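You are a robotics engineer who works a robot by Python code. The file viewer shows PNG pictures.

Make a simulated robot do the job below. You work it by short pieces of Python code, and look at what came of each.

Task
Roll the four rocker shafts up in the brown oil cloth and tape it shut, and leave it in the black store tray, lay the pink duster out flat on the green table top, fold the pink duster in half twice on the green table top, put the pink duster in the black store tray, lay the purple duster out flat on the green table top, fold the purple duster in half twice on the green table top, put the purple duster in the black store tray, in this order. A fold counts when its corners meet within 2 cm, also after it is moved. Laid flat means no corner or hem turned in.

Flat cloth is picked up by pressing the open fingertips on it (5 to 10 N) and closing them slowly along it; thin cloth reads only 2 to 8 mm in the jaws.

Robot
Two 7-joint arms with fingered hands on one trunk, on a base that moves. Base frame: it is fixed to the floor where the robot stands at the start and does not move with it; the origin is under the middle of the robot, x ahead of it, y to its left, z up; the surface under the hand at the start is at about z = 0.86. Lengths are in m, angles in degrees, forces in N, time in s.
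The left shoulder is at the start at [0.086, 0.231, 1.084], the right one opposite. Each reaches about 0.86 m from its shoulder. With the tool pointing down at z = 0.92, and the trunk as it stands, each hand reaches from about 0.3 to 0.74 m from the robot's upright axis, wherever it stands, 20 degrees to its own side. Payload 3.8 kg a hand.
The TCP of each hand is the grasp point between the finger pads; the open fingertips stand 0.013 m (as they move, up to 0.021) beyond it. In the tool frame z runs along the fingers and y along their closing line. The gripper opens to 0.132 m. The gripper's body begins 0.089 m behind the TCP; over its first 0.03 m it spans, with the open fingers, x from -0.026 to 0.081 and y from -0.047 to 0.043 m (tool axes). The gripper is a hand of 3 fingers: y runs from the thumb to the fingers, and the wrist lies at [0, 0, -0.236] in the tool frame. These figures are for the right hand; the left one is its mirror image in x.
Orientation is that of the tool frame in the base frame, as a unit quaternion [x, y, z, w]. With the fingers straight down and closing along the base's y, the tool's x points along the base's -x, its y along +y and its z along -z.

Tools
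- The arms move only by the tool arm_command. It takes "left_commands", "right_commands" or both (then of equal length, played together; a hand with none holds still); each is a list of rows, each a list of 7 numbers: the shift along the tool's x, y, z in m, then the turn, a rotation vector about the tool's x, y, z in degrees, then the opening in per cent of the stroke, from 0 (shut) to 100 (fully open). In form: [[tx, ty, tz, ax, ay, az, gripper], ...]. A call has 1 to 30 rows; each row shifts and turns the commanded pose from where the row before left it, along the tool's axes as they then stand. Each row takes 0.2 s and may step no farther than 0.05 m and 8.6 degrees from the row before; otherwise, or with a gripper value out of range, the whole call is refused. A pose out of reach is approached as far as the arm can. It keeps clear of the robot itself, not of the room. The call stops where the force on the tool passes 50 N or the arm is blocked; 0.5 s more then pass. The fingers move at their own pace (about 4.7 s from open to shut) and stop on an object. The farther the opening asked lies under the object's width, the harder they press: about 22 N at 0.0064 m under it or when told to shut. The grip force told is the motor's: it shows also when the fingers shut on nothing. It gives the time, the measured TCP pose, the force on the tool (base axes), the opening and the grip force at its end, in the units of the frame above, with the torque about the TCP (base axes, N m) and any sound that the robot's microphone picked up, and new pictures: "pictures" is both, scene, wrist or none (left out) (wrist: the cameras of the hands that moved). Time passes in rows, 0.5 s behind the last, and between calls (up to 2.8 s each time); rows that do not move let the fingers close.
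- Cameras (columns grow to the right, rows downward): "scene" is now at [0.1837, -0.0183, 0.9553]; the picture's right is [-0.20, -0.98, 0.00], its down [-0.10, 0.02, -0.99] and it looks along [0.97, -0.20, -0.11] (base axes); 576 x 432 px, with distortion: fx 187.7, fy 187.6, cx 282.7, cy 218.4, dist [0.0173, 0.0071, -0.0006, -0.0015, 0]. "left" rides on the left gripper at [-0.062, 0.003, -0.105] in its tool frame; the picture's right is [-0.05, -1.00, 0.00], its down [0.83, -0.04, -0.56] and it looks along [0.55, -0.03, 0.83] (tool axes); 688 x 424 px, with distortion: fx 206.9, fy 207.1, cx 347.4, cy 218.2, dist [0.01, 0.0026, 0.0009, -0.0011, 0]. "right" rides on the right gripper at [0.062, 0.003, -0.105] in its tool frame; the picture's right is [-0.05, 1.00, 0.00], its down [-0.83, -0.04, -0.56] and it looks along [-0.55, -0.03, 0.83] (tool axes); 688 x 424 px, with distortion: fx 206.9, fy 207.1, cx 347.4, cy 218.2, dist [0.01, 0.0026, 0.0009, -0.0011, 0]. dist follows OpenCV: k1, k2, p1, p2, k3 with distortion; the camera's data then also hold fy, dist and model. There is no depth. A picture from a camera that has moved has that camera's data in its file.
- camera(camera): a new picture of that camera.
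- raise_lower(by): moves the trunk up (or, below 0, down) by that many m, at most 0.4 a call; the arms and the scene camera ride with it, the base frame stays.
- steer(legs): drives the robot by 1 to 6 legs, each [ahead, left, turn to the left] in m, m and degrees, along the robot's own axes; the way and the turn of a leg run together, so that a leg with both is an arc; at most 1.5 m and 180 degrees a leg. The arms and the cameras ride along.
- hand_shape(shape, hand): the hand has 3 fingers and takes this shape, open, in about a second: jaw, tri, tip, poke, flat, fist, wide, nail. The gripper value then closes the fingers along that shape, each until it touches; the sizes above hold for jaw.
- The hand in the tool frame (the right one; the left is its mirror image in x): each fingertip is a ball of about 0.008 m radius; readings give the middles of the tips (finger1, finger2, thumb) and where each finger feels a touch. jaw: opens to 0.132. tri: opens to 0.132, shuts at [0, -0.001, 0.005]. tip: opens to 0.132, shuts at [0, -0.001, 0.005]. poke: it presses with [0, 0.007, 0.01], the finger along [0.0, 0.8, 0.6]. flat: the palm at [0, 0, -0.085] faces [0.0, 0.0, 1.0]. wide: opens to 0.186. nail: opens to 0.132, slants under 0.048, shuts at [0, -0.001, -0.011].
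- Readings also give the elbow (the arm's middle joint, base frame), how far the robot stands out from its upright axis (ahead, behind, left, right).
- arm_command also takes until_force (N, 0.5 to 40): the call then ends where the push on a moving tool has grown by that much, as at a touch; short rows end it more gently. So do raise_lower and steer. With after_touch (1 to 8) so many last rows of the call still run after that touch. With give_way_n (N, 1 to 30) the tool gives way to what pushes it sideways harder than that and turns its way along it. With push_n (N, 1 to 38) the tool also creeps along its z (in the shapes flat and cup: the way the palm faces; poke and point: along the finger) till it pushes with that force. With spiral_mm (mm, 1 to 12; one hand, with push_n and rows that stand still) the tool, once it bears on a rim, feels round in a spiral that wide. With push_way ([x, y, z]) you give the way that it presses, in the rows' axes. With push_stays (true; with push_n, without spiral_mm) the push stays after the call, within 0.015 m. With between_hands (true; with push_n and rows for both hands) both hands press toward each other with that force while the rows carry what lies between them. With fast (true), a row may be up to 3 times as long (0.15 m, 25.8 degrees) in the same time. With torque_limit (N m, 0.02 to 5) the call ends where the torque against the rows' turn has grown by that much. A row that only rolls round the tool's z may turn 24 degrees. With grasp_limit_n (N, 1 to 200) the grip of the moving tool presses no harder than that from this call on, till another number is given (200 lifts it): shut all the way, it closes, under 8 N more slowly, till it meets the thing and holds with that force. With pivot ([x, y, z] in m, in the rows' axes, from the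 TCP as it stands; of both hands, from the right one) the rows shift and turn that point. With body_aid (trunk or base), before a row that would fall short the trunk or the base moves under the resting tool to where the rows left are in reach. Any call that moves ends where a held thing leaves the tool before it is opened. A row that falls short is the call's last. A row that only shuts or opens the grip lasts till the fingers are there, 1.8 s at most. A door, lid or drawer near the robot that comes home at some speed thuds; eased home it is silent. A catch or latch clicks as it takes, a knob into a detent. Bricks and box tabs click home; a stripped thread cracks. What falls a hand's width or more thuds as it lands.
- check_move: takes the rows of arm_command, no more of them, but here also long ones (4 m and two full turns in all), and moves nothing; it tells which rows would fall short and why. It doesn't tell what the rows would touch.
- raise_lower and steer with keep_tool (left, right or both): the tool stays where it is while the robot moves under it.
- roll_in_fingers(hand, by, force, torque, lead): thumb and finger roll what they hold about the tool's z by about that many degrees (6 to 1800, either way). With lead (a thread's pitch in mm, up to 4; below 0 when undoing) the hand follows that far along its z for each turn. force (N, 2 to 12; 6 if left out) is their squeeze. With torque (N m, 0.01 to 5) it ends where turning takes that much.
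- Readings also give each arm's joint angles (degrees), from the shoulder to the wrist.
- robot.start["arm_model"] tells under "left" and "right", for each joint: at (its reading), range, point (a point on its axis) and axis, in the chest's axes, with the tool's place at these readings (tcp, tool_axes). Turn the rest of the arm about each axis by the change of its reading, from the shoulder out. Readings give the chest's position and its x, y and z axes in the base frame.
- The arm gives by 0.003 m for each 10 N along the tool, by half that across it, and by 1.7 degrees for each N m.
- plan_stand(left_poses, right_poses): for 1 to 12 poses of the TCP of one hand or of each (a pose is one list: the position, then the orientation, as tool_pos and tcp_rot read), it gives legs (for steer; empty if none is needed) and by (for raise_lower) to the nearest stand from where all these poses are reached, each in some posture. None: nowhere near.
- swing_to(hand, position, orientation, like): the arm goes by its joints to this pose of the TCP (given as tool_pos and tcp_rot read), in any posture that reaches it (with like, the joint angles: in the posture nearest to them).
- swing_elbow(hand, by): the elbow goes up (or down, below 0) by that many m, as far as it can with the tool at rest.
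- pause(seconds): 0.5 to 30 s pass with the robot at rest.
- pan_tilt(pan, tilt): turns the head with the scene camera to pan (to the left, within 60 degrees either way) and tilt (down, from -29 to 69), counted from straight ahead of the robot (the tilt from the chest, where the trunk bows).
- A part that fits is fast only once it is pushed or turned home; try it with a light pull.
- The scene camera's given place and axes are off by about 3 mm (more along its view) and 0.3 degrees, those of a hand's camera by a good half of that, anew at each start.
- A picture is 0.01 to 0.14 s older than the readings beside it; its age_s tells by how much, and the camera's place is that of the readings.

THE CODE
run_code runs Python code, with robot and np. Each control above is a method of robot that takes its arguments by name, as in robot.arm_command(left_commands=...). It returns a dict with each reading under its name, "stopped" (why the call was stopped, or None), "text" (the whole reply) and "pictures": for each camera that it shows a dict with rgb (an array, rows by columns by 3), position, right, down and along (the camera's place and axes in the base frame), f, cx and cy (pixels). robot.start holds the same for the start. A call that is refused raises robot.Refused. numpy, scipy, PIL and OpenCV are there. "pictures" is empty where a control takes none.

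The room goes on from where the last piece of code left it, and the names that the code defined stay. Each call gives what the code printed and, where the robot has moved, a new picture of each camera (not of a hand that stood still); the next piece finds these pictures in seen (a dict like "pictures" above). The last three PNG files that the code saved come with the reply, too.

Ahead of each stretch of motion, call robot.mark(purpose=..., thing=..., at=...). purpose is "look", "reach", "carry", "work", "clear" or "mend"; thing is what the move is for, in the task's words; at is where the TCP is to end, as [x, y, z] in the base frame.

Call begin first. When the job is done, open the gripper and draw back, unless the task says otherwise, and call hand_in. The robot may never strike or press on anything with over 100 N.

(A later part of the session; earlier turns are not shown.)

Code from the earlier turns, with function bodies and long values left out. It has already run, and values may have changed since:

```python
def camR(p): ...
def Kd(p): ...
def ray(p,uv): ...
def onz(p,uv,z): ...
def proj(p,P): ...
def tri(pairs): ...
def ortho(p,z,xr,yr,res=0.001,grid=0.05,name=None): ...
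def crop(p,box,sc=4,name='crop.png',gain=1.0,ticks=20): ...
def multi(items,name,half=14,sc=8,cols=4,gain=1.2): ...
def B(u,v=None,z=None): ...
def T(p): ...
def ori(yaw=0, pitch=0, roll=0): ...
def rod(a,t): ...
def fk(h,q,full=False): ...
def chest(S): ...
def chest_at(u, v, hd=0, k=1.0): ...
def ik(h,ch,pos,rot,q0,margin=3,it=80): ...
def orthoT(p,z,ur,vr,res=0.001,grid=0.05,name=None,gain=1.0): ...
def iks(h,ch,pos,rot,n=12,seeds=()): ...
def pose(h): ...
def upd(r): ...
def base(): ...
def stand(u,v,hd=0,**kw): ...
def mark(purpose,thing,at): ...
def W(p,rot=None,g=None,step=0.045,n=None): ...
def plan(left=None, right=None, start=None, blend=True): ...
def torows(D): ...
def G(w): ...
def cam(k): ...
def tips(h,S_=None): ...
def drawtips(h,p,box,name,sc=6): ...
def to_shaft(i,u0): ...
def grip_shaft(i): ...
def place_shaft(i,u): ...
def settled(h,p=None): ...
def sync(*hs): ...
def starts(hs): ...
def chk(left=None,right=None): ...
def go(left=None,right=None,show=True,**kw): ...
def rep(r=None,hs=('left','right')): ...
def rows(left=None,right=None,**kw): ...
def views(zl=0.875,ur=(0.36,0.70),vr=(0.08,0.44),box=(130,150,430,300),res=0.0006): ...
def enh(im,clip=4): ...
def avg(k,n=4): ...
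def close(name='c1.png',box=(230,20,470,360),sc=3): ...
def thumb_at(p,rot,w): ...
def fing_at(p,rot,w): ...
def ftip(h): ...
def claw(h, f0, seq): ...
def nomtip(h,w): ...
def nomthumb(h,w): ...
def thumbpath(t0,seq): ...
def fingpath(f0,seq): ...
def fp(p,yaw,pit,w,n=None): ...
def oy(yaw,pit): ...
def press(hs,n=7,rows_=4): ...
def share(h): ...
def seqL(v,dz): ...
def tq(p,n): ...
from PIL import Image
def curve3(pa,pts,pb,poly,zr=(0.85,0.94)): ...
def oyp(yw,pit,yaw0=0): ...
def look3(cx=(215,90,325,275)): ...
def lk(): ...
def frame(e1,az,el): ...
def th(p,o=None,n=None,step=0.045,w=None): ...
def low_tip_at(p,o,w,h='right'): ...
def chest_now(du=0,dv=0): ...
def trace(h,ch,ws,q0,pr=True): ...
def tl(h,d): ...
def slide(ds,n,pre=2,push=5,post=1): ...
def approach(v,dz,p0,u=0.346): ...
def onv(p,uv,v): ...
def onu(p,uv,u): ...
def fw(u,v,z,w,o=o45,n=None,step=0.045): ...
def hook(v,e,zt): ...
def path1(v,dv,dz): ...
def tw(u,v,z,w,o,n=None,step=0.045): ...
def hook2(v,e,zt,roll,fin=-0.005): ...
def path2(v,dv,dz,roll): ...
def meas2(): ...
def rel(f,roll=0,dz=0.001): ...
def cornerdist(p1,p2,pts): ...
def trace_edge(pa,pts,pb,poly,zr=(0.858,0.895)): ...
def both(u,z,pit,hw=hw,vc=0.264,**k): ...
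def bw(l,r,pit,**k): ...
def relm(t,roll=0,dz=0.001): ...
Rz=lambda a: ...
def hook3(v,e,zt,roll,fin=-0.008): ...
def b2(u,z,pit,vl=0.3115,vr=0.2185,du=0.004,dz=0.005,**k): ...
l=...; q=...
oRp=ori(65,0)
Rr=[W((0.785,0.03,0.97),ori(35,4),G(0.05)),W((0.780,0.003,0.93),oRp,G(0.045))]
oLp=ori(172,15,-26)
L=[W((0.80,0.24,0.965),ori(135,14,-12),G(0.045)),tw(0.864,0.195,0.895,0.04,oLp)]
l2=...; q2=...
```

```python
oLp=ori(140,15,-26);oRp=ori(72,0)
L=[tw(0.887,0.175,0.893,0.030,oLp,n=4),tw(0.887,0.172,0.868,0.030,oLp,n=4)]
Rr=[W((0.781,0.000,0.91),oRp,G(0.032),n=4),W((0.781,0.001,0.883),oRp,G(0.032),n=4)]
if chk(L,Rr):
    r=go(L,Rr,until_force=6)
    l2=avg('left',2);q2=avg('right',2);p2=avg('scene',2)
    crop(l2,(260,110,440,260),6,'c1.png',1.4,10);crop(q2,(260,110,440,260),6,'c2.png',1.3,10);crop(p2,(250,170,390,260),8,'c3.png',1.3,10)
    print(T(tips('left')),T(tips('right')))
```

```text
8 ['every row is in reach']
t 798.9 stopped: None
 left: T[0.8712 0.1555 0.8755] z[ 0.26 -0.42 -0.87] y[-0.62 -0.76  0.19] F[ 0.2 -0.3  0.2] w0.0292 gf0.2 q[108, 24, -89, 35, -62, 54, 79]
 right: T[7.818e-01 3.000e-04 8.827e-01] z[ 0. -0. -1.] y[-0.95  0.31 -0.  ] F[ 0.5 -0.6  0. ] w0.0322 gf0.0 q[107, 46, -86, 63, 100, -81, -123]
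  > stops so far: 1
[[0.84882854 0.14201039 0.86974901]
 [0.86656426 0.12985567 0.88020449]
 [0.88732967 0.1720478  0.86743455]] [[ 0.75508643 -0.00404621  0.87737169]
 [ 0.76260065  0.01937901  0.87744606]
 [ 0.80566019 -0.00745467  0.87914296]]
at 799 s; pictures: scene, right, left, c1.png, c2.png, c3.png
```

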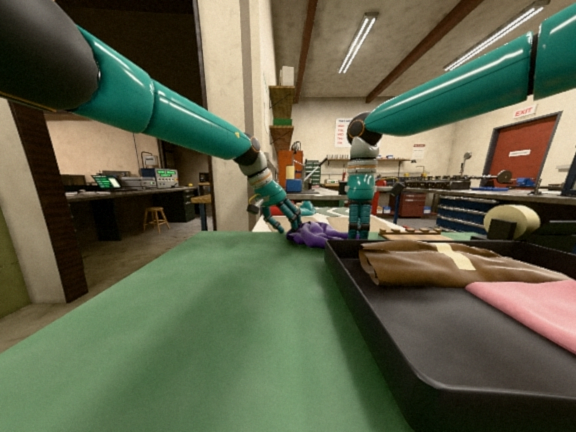

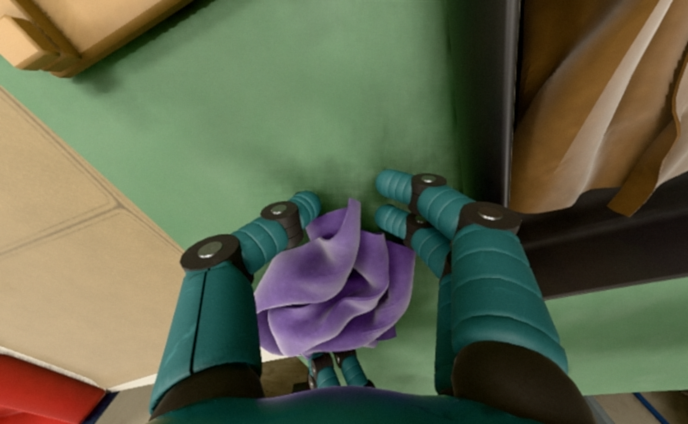

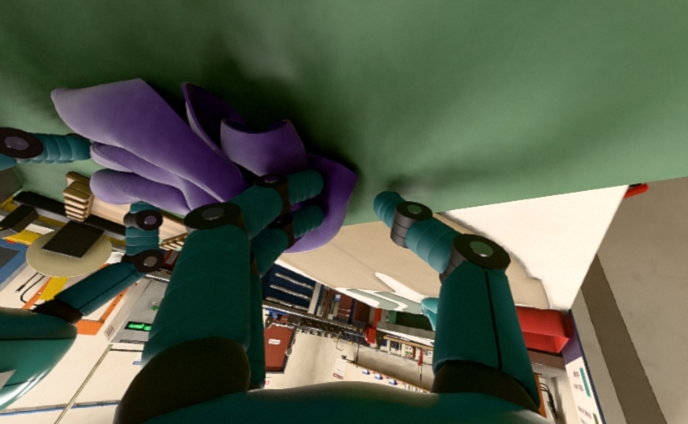

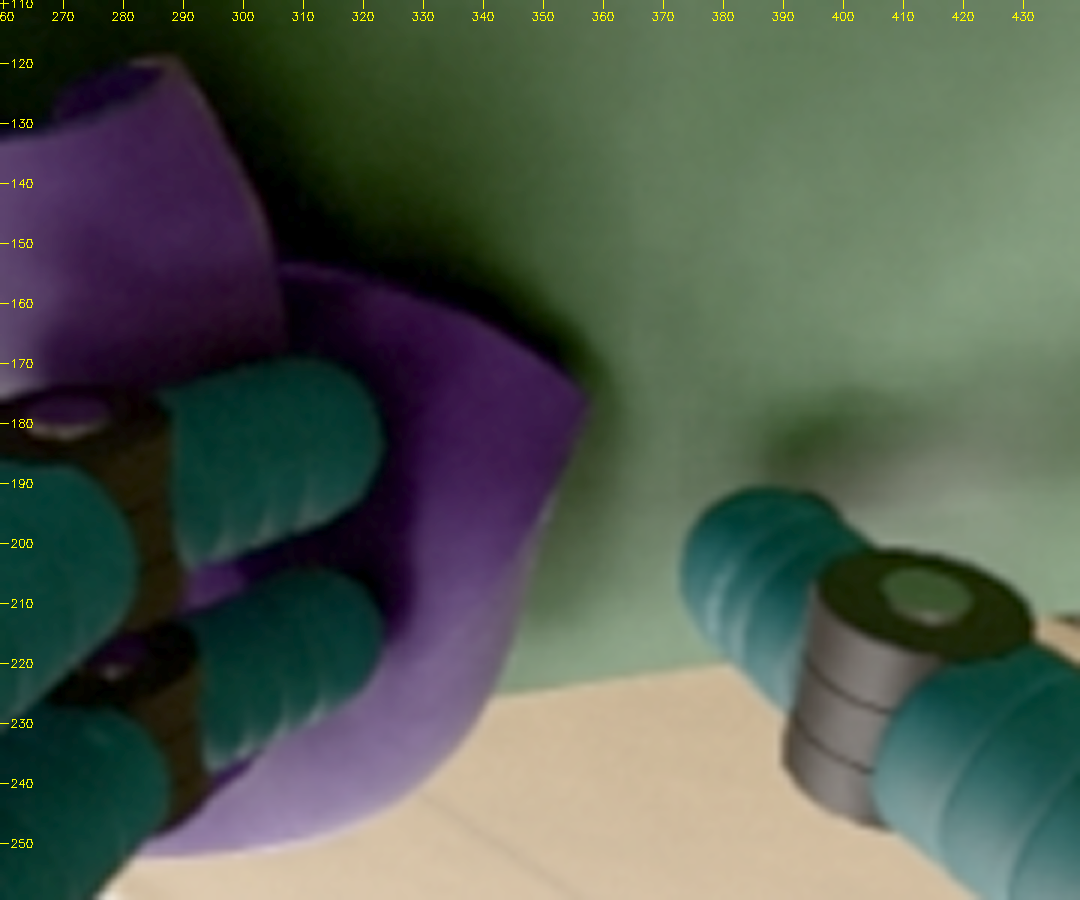

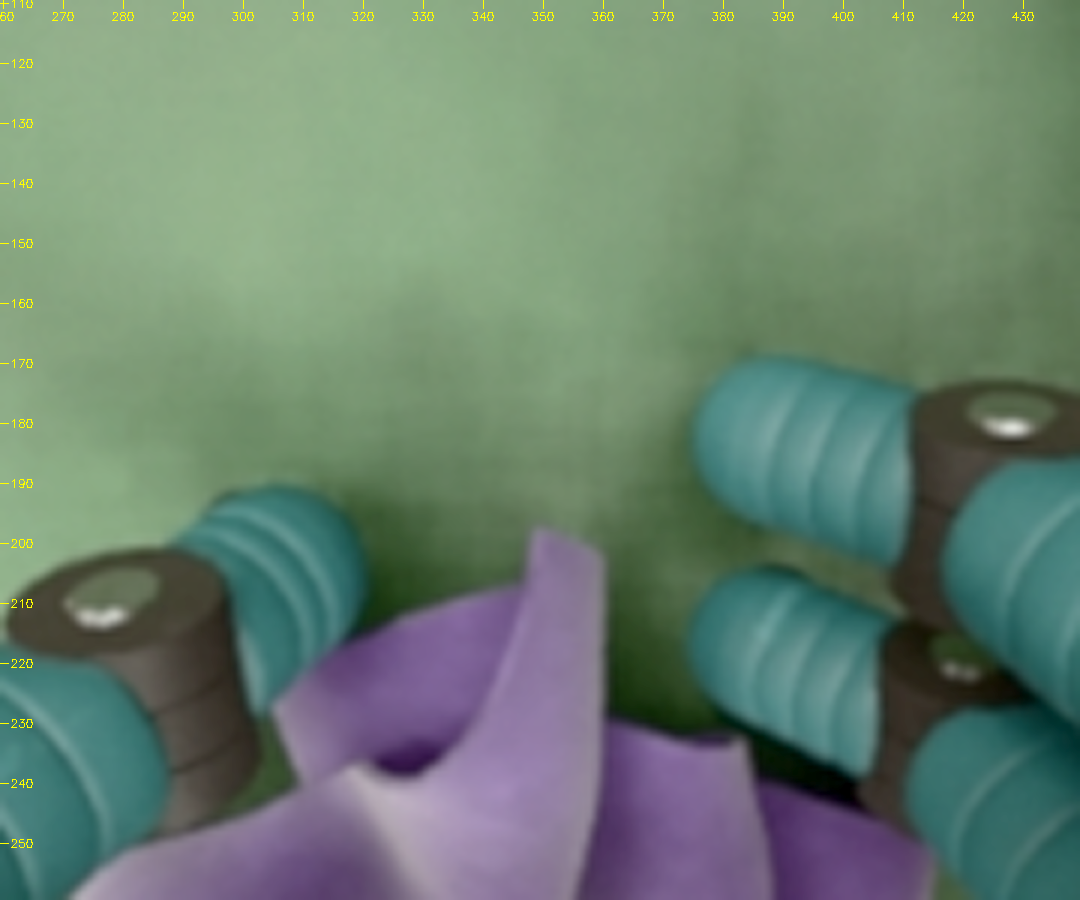

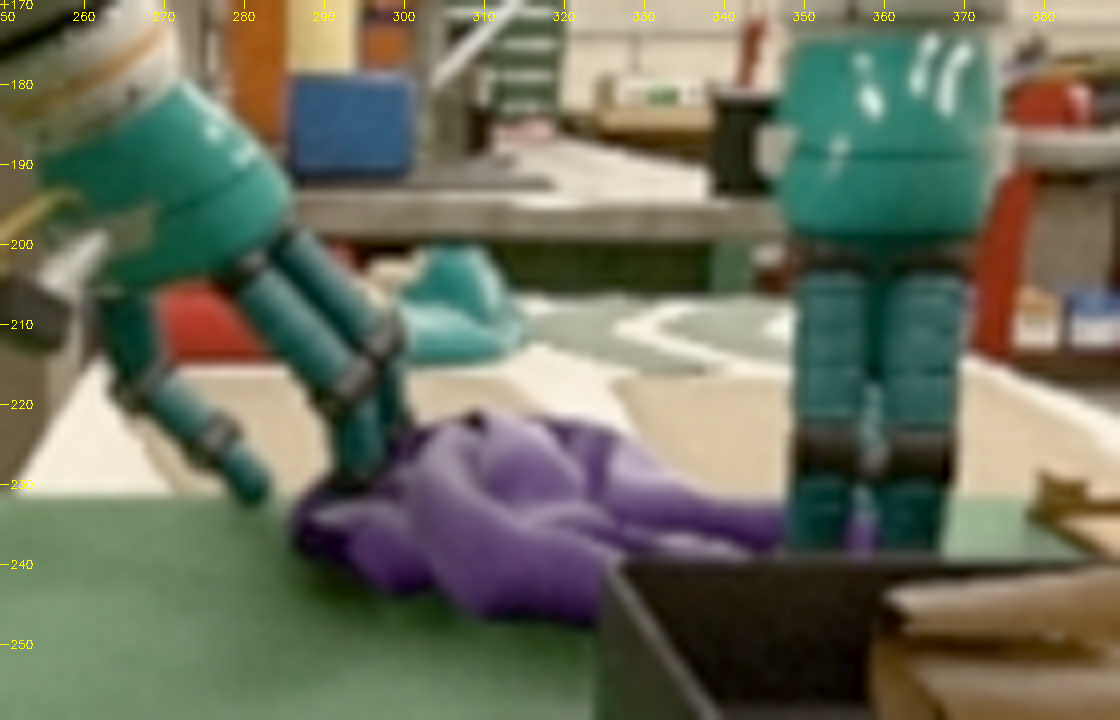

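```python
sync('left','right')
L=[W((0.870,0.154,0.8745),None,0,n=7),W(None,None,0,n=3)]
Rr=[W((0.784,0.007,0.882),None,0,n=7),W(None,None,0,n=3)]
r=go(L,Rr)
l2=avg('left',2);q2=avg('right',2);p2=avg('scene',2)
crop(l2,(260,110,440,260),6,'c1.png',1.4,10);crop(q2,(260,140,440,290),6,'c2.png',1.3,10)
```

```text
t 801.4 stopped: None
 left: T[0.8704 0.1541 0.8744] z[ 0.26 -0.42 -0.87] y[-0.62 -0.76  0.19] F[-0.2 -0.4 -0.2] w0.0 gf15.0 q[108, 24, -89, 35, -62, 54, 80]
 right: T[0.7834 0.0073 0.8826] z[ 0. -0. -1.] y[-0.95  0.31 -0.  ] F[ 0.4 -0.9 -0.1] w0.0 gf22.0 q[107, 45, -86, 62, 100, -82, -122]
  > stops so far: 1
at 801 s; pictures: scene, right, left, c1.png, c2.png
```

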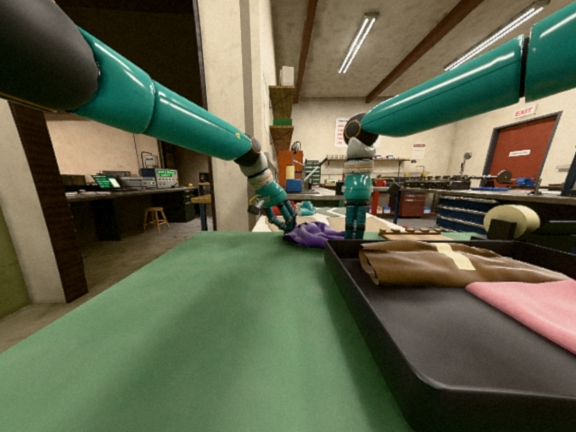

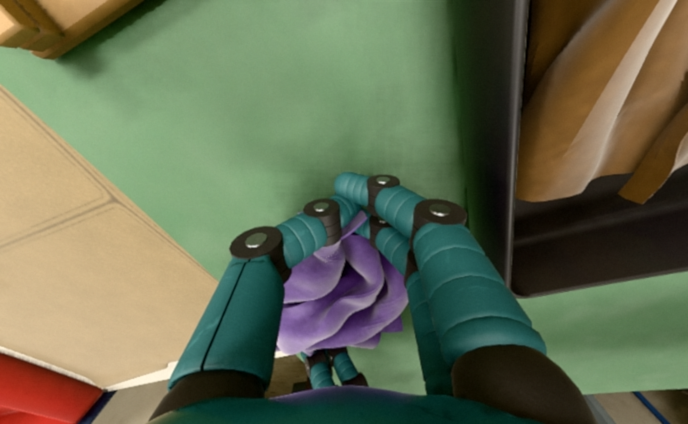

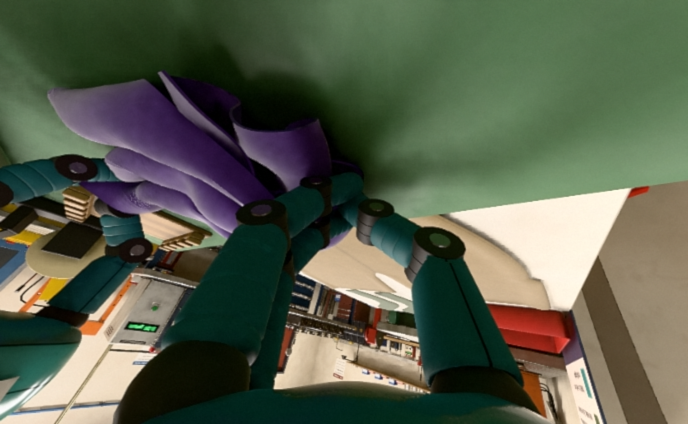

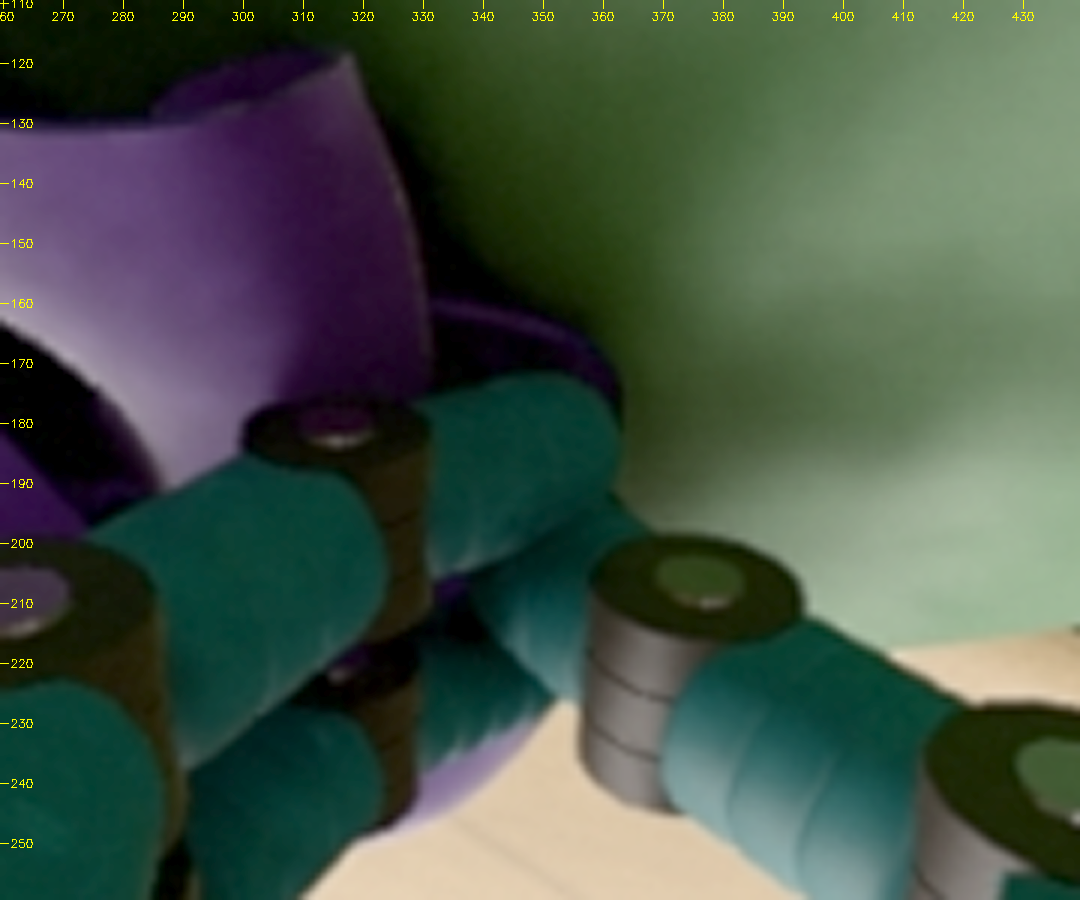

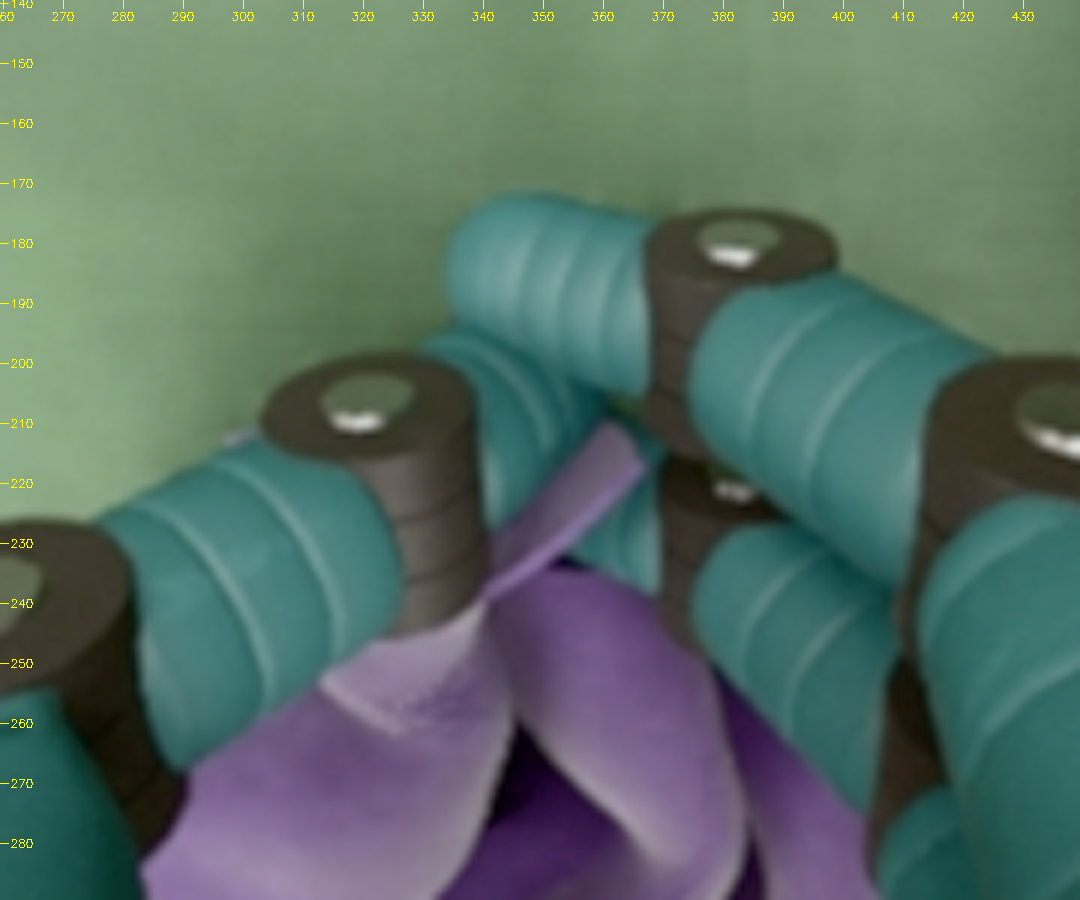

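```python
mark('work','purple duster',(0.80,0.22,1.15))
L=[W((0.864,0.162,0.905),None,0,n=4)];Rr=[W((0.785,0.007,0.912),None,0,n=4)]
r=go(L,Rr)
l2=avg('left',2);q2=avg('right',2);p2=avg('scene',2)
crop(l2,(230,70,480,290),4,'c1.png',1.4,10);crop(q2,(230,120,480,340),4,'c2.png',1.3,10);crop(p2,(250,170,390,260),8,'c3.png',1.3,10)
```

```text
t 802.8 stopped: None
 left: T[0.8642 0.162  0.905 ] z[ 0.26 -0.42 -0.87] y[-0.62 -0.76  0.19] F[ 0.3 -0.7 -0.5] w0.0 gf2.8 q[110, 29, -90, 43, -63, 55, 84]
 right: T[0.7845 0.0068 0.9121] z[-0. -0. -1.] y[-0.95  0.31  0.  ] F[ 0.3 -0.8 -0.6] w0.0 gf22.1 q[109, 46, -85, 61, 100, -85, -123]
  > stops so far: 1
at 803 s; pictures: scene, right, left, c1.png, c2.png, c3.png
```

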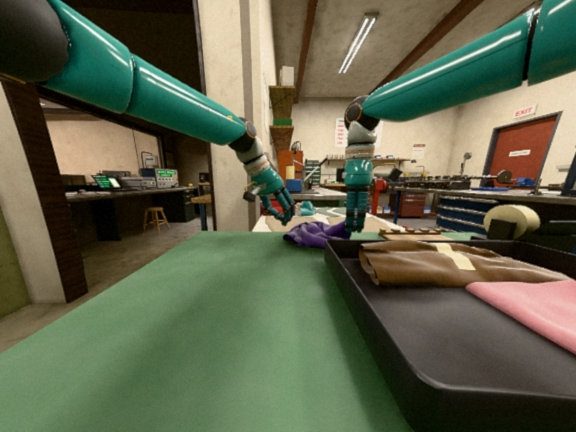

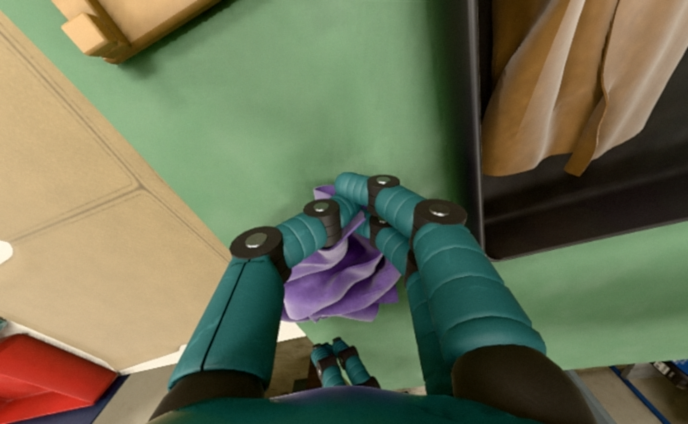

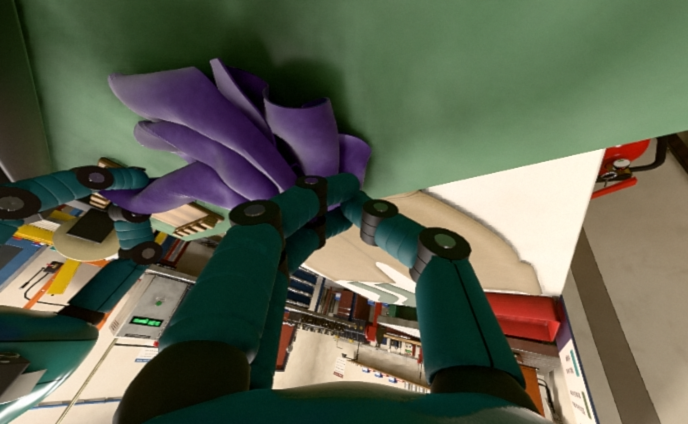

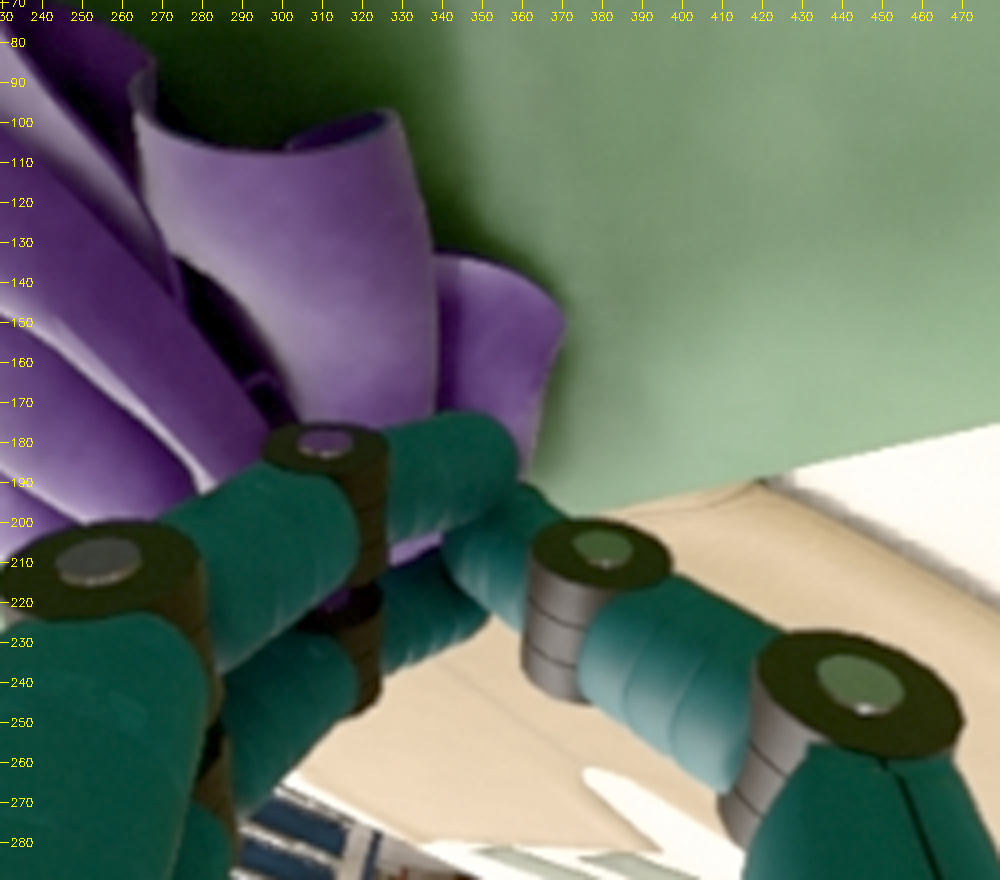

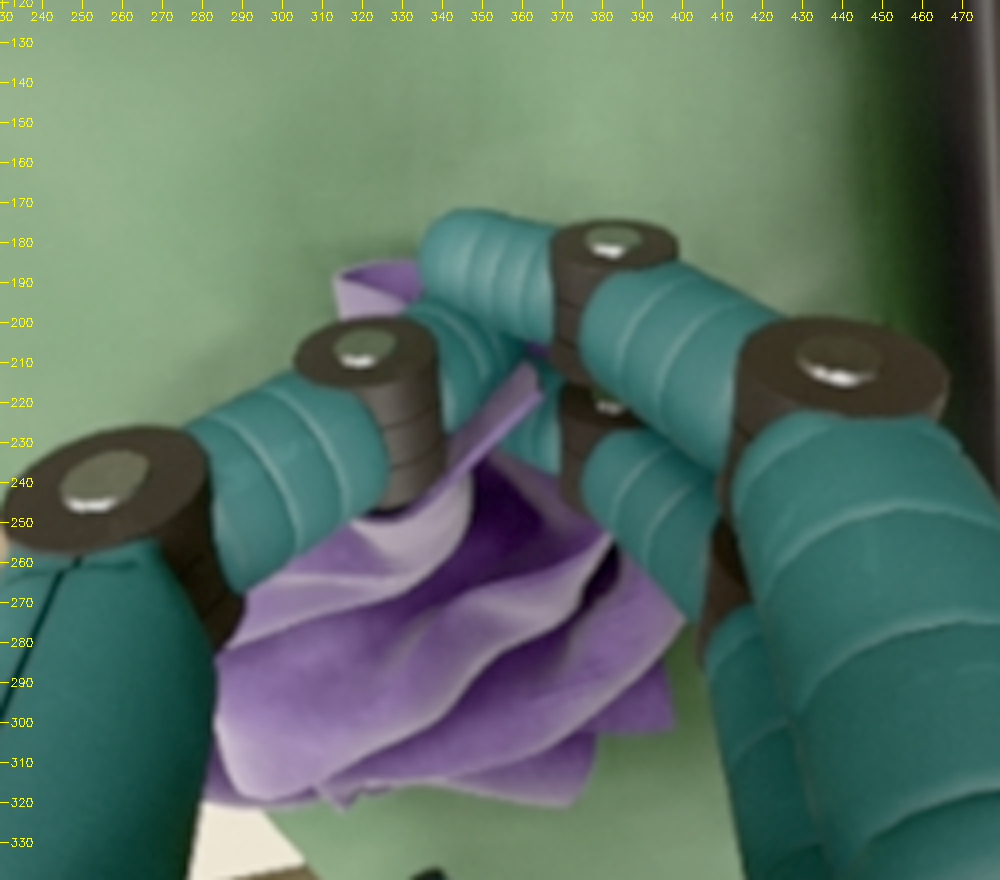

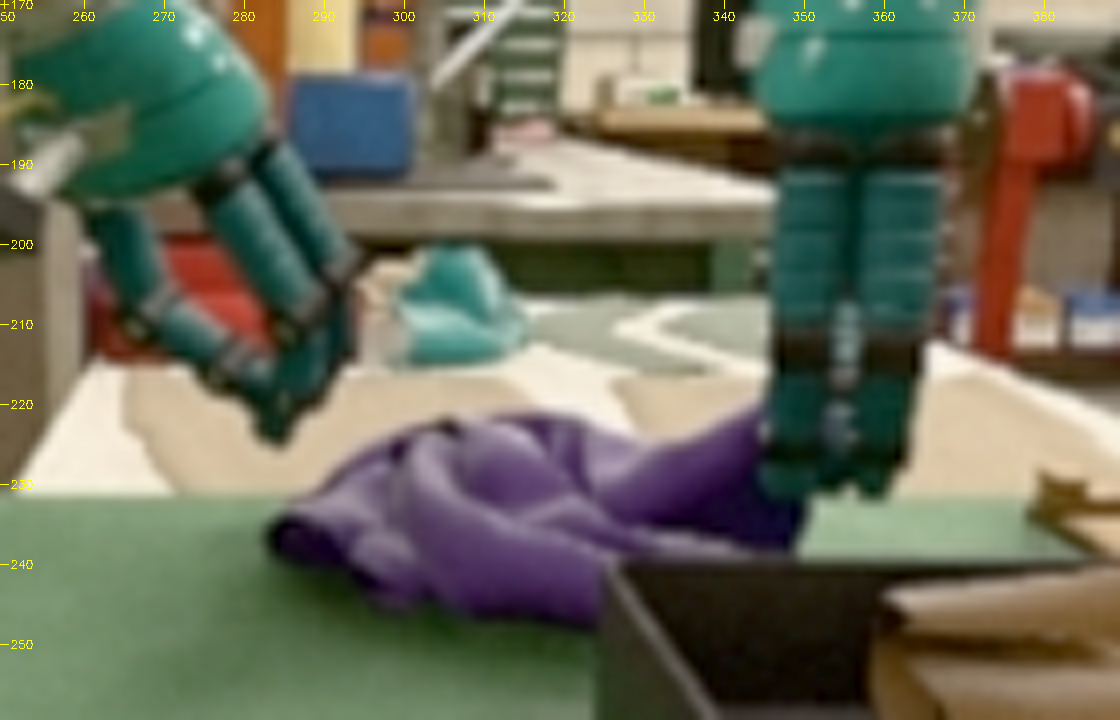

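```python
for uv in [(371,150),(338,133),(362,188),(329,97),(339,150),(338,172)]: print(uv,[T(onz(l2,uv,z)).round(3)[:2] for z in(0.860,0.870,0.880)])
orthoT(l2,0.864,(0.78,0.93),(0.08,0.23),0.0002,0.01,'o.png',1.6)
Image.fromarray(crop(q2,(270,280,420,350),7,None,1.4,10)).save('c2.png')
```

```text
(371, 150) [array([0.866, 0.169]), array([0.859, 0.175]), array([0.852, 0.181])]
(338, 133) [array([0.845, 0.157]), array([0.84 , 0.164]), array([0.835, 0.171])]
(362, 188) [array([0.899, 0.141]), array([0.889, 0.149]), array([0.879, 0.158])]
(329, 97) [array([0.825, 0.167]), array([0.821, 0.173]), array([0.818, 0.179])]
(339, 150) [array([0.857, 0.148]), array([0.851, 0.156]), array([0.845, 0.164])]
(338, 172) [array([0.874, 0.133]), array([0.867, 0.142]), array([0.859, 0.152])]
at 803 s; pictures: o.png, c2.png
```

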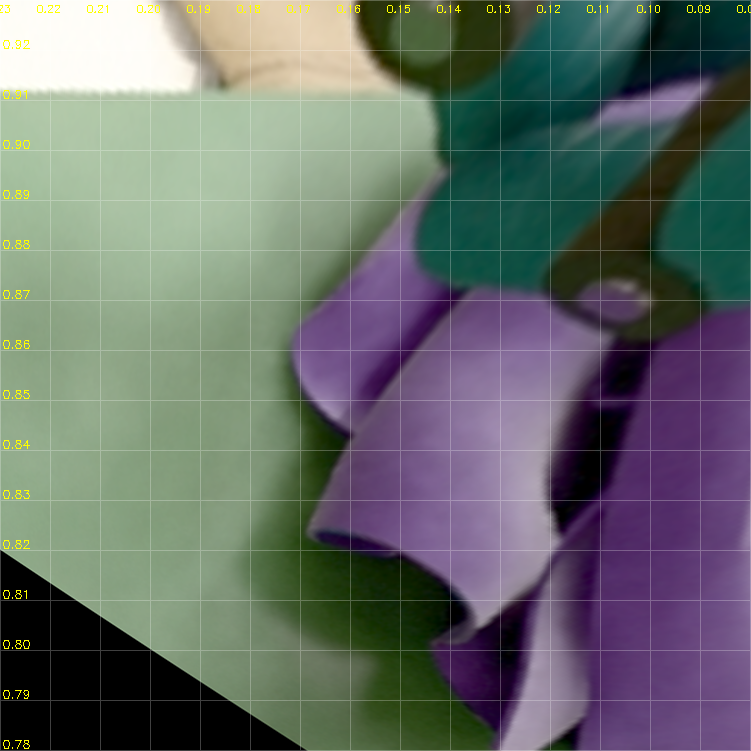

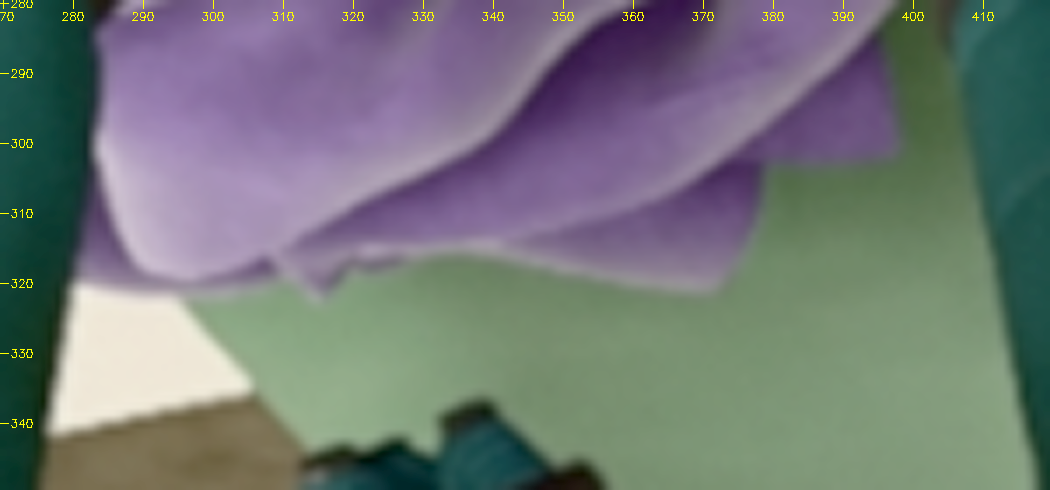

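```python
sync('left','right')
mark('work','purple duster',(0.72,0.19,1.26))
Rr=[W((0.795,0.04,0.99),ori(76,8),None,step=0.025),W((0.785,0.12,1.12),ori(84,20),None,step=0.035),W((0.72,0.19,1.265),ori(90,30),None,step=0.035)]
L=[W((0.82,0.26,0.95),ori(120,14,-35),G(0.05)),W((0.76,0.33,0.99),ori(95,10,-50),G(0.05)),W((0.72,0.34,1.0),ori(90,10,-62),G(0.05))]
if chk(L,Rr):
    r=go(L,Rr)
    robot.pause(seconds=0.8)
    l2=avg('left',3);q2=avg('right',2);p2=avg('scene',3)
    crop(l2,(120,40,600,400),2,'c1.png',1.5,20);crop(p2,(190,20,350,270),5,'c3.png',1.7,10);crop(q2,(230,100,480,340),4,'c2.png',1.3,10)
```

```text
14 ['every row is in reach']
t 806.5 stopped: None
 left: T[0.7196 0.3407 1.0001] z[ 0.18 -0.87 -0.46] y[-0.98 -0.16 -0.09] F[ 0.4 -0.4 -0.2] w0.0503 gf0.0 q[80, 78, -59, 91, -33, 51, 13]
 right: T[0.7182 0.19   1.2653] z[ 0.5   0.   -0.87] y[-0.87 -0.   -0.5 ] F[ 0.2 -0.9 -0.5] w0.0 gf22.3 q[147, 36, -79, 65, 97, -96, -119]
  > stops so far: 1
at 814 s; pictures: scene, right, left, c1.png, c3.png, c2.png
```

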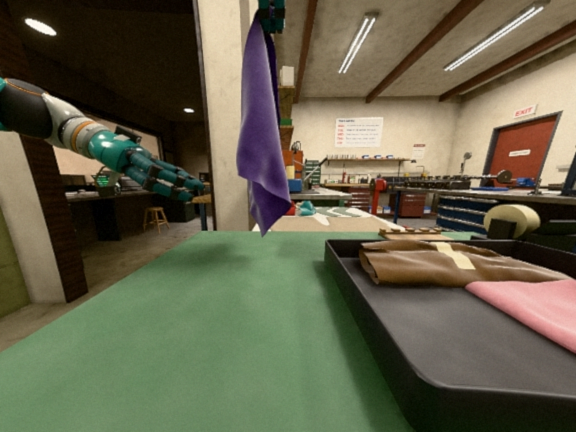

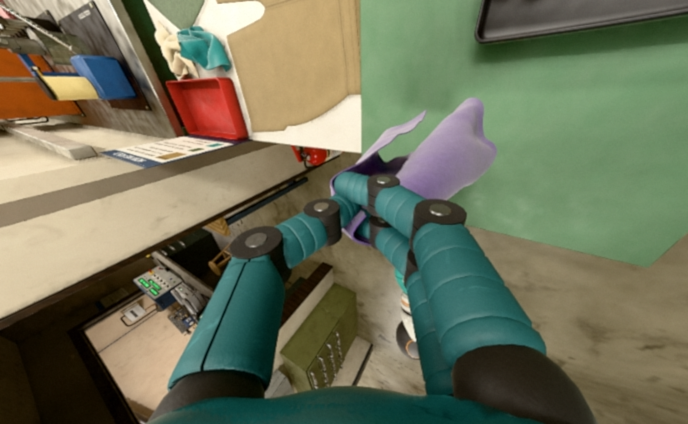

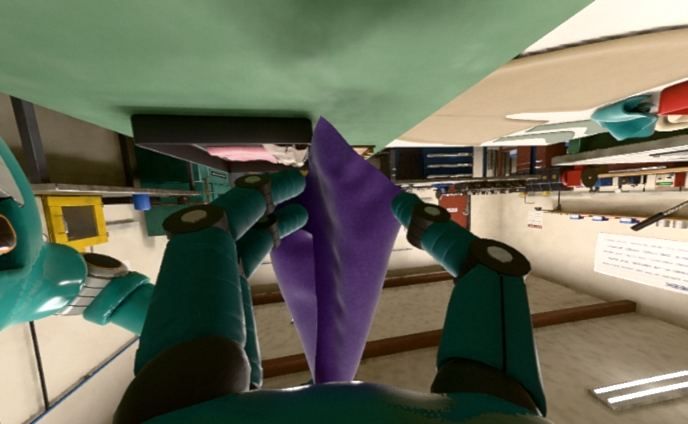

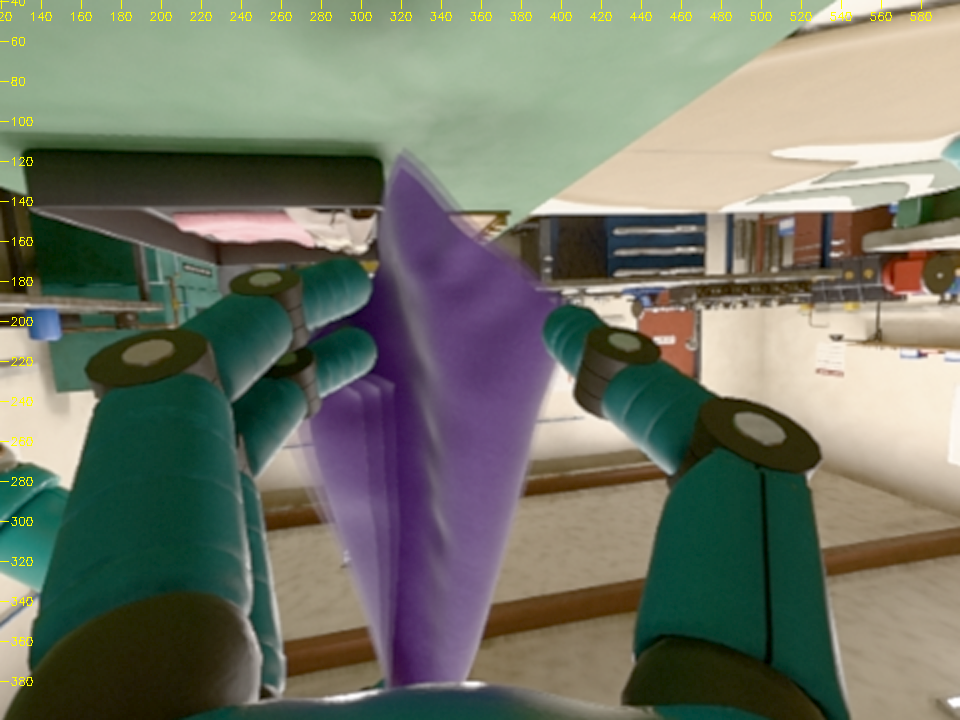

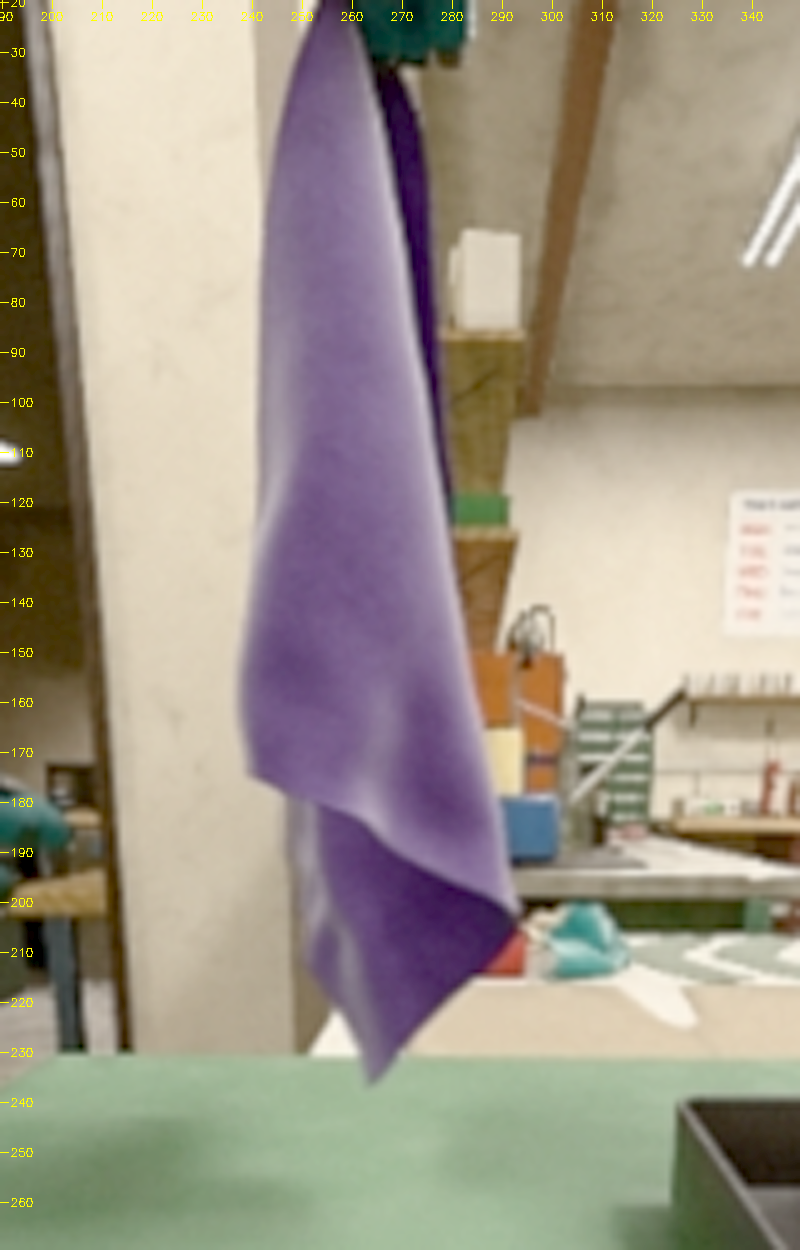

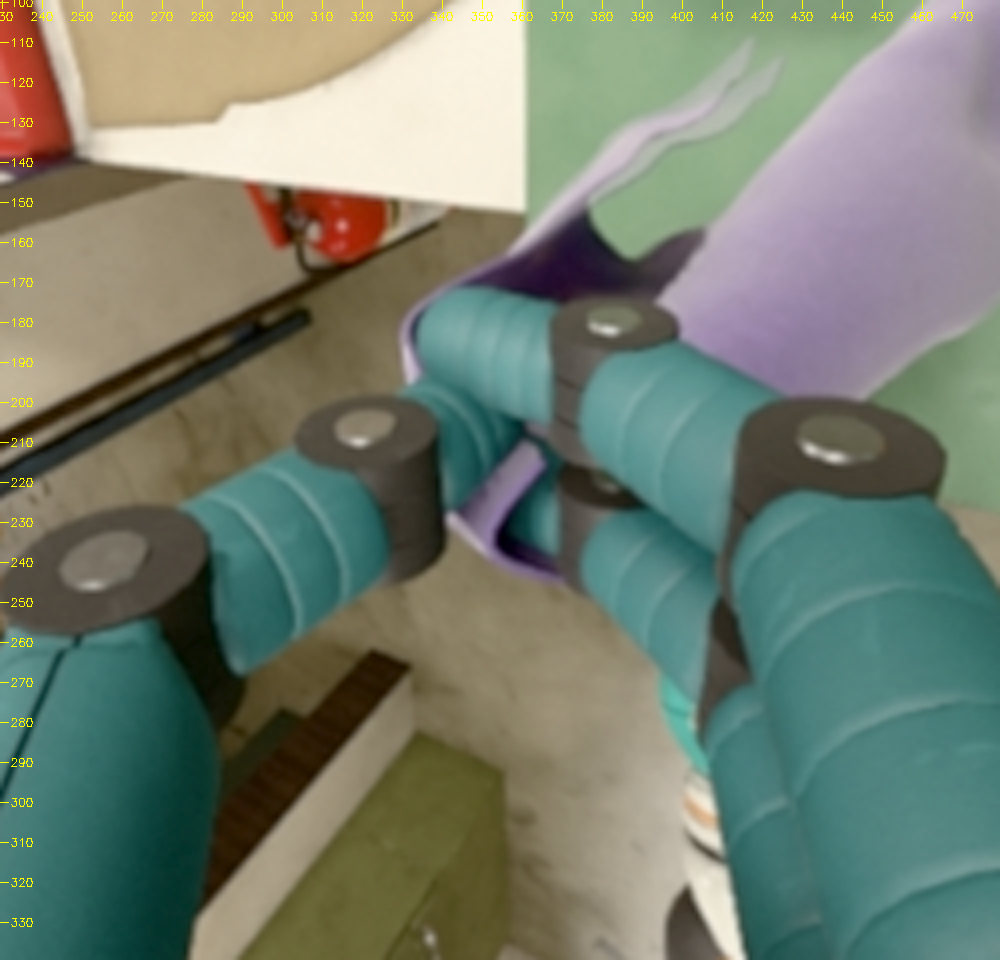

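```python
l2=cam('left');q2=cam('right');p2=cam('scene')
crop(l2,(240,100,440,390),3,'c1.png',1.7,10);crop(p2,(215,130,315,250),9,'c3.png',1.8,10);crop(q2,(320,80,520,260),5,'c2.png',1.3,10)
print(T(l2['position']),T(p2['position']),T(q2['position']))
```

```text
[0.69899885 0.46012989 0.9942    ] [0.35161065 0.16998327 1.0186    ] [0.66441954 0.12722756 1.3535    ]
at 814 s; pictures: c1.png, c3.png, c2.png
```

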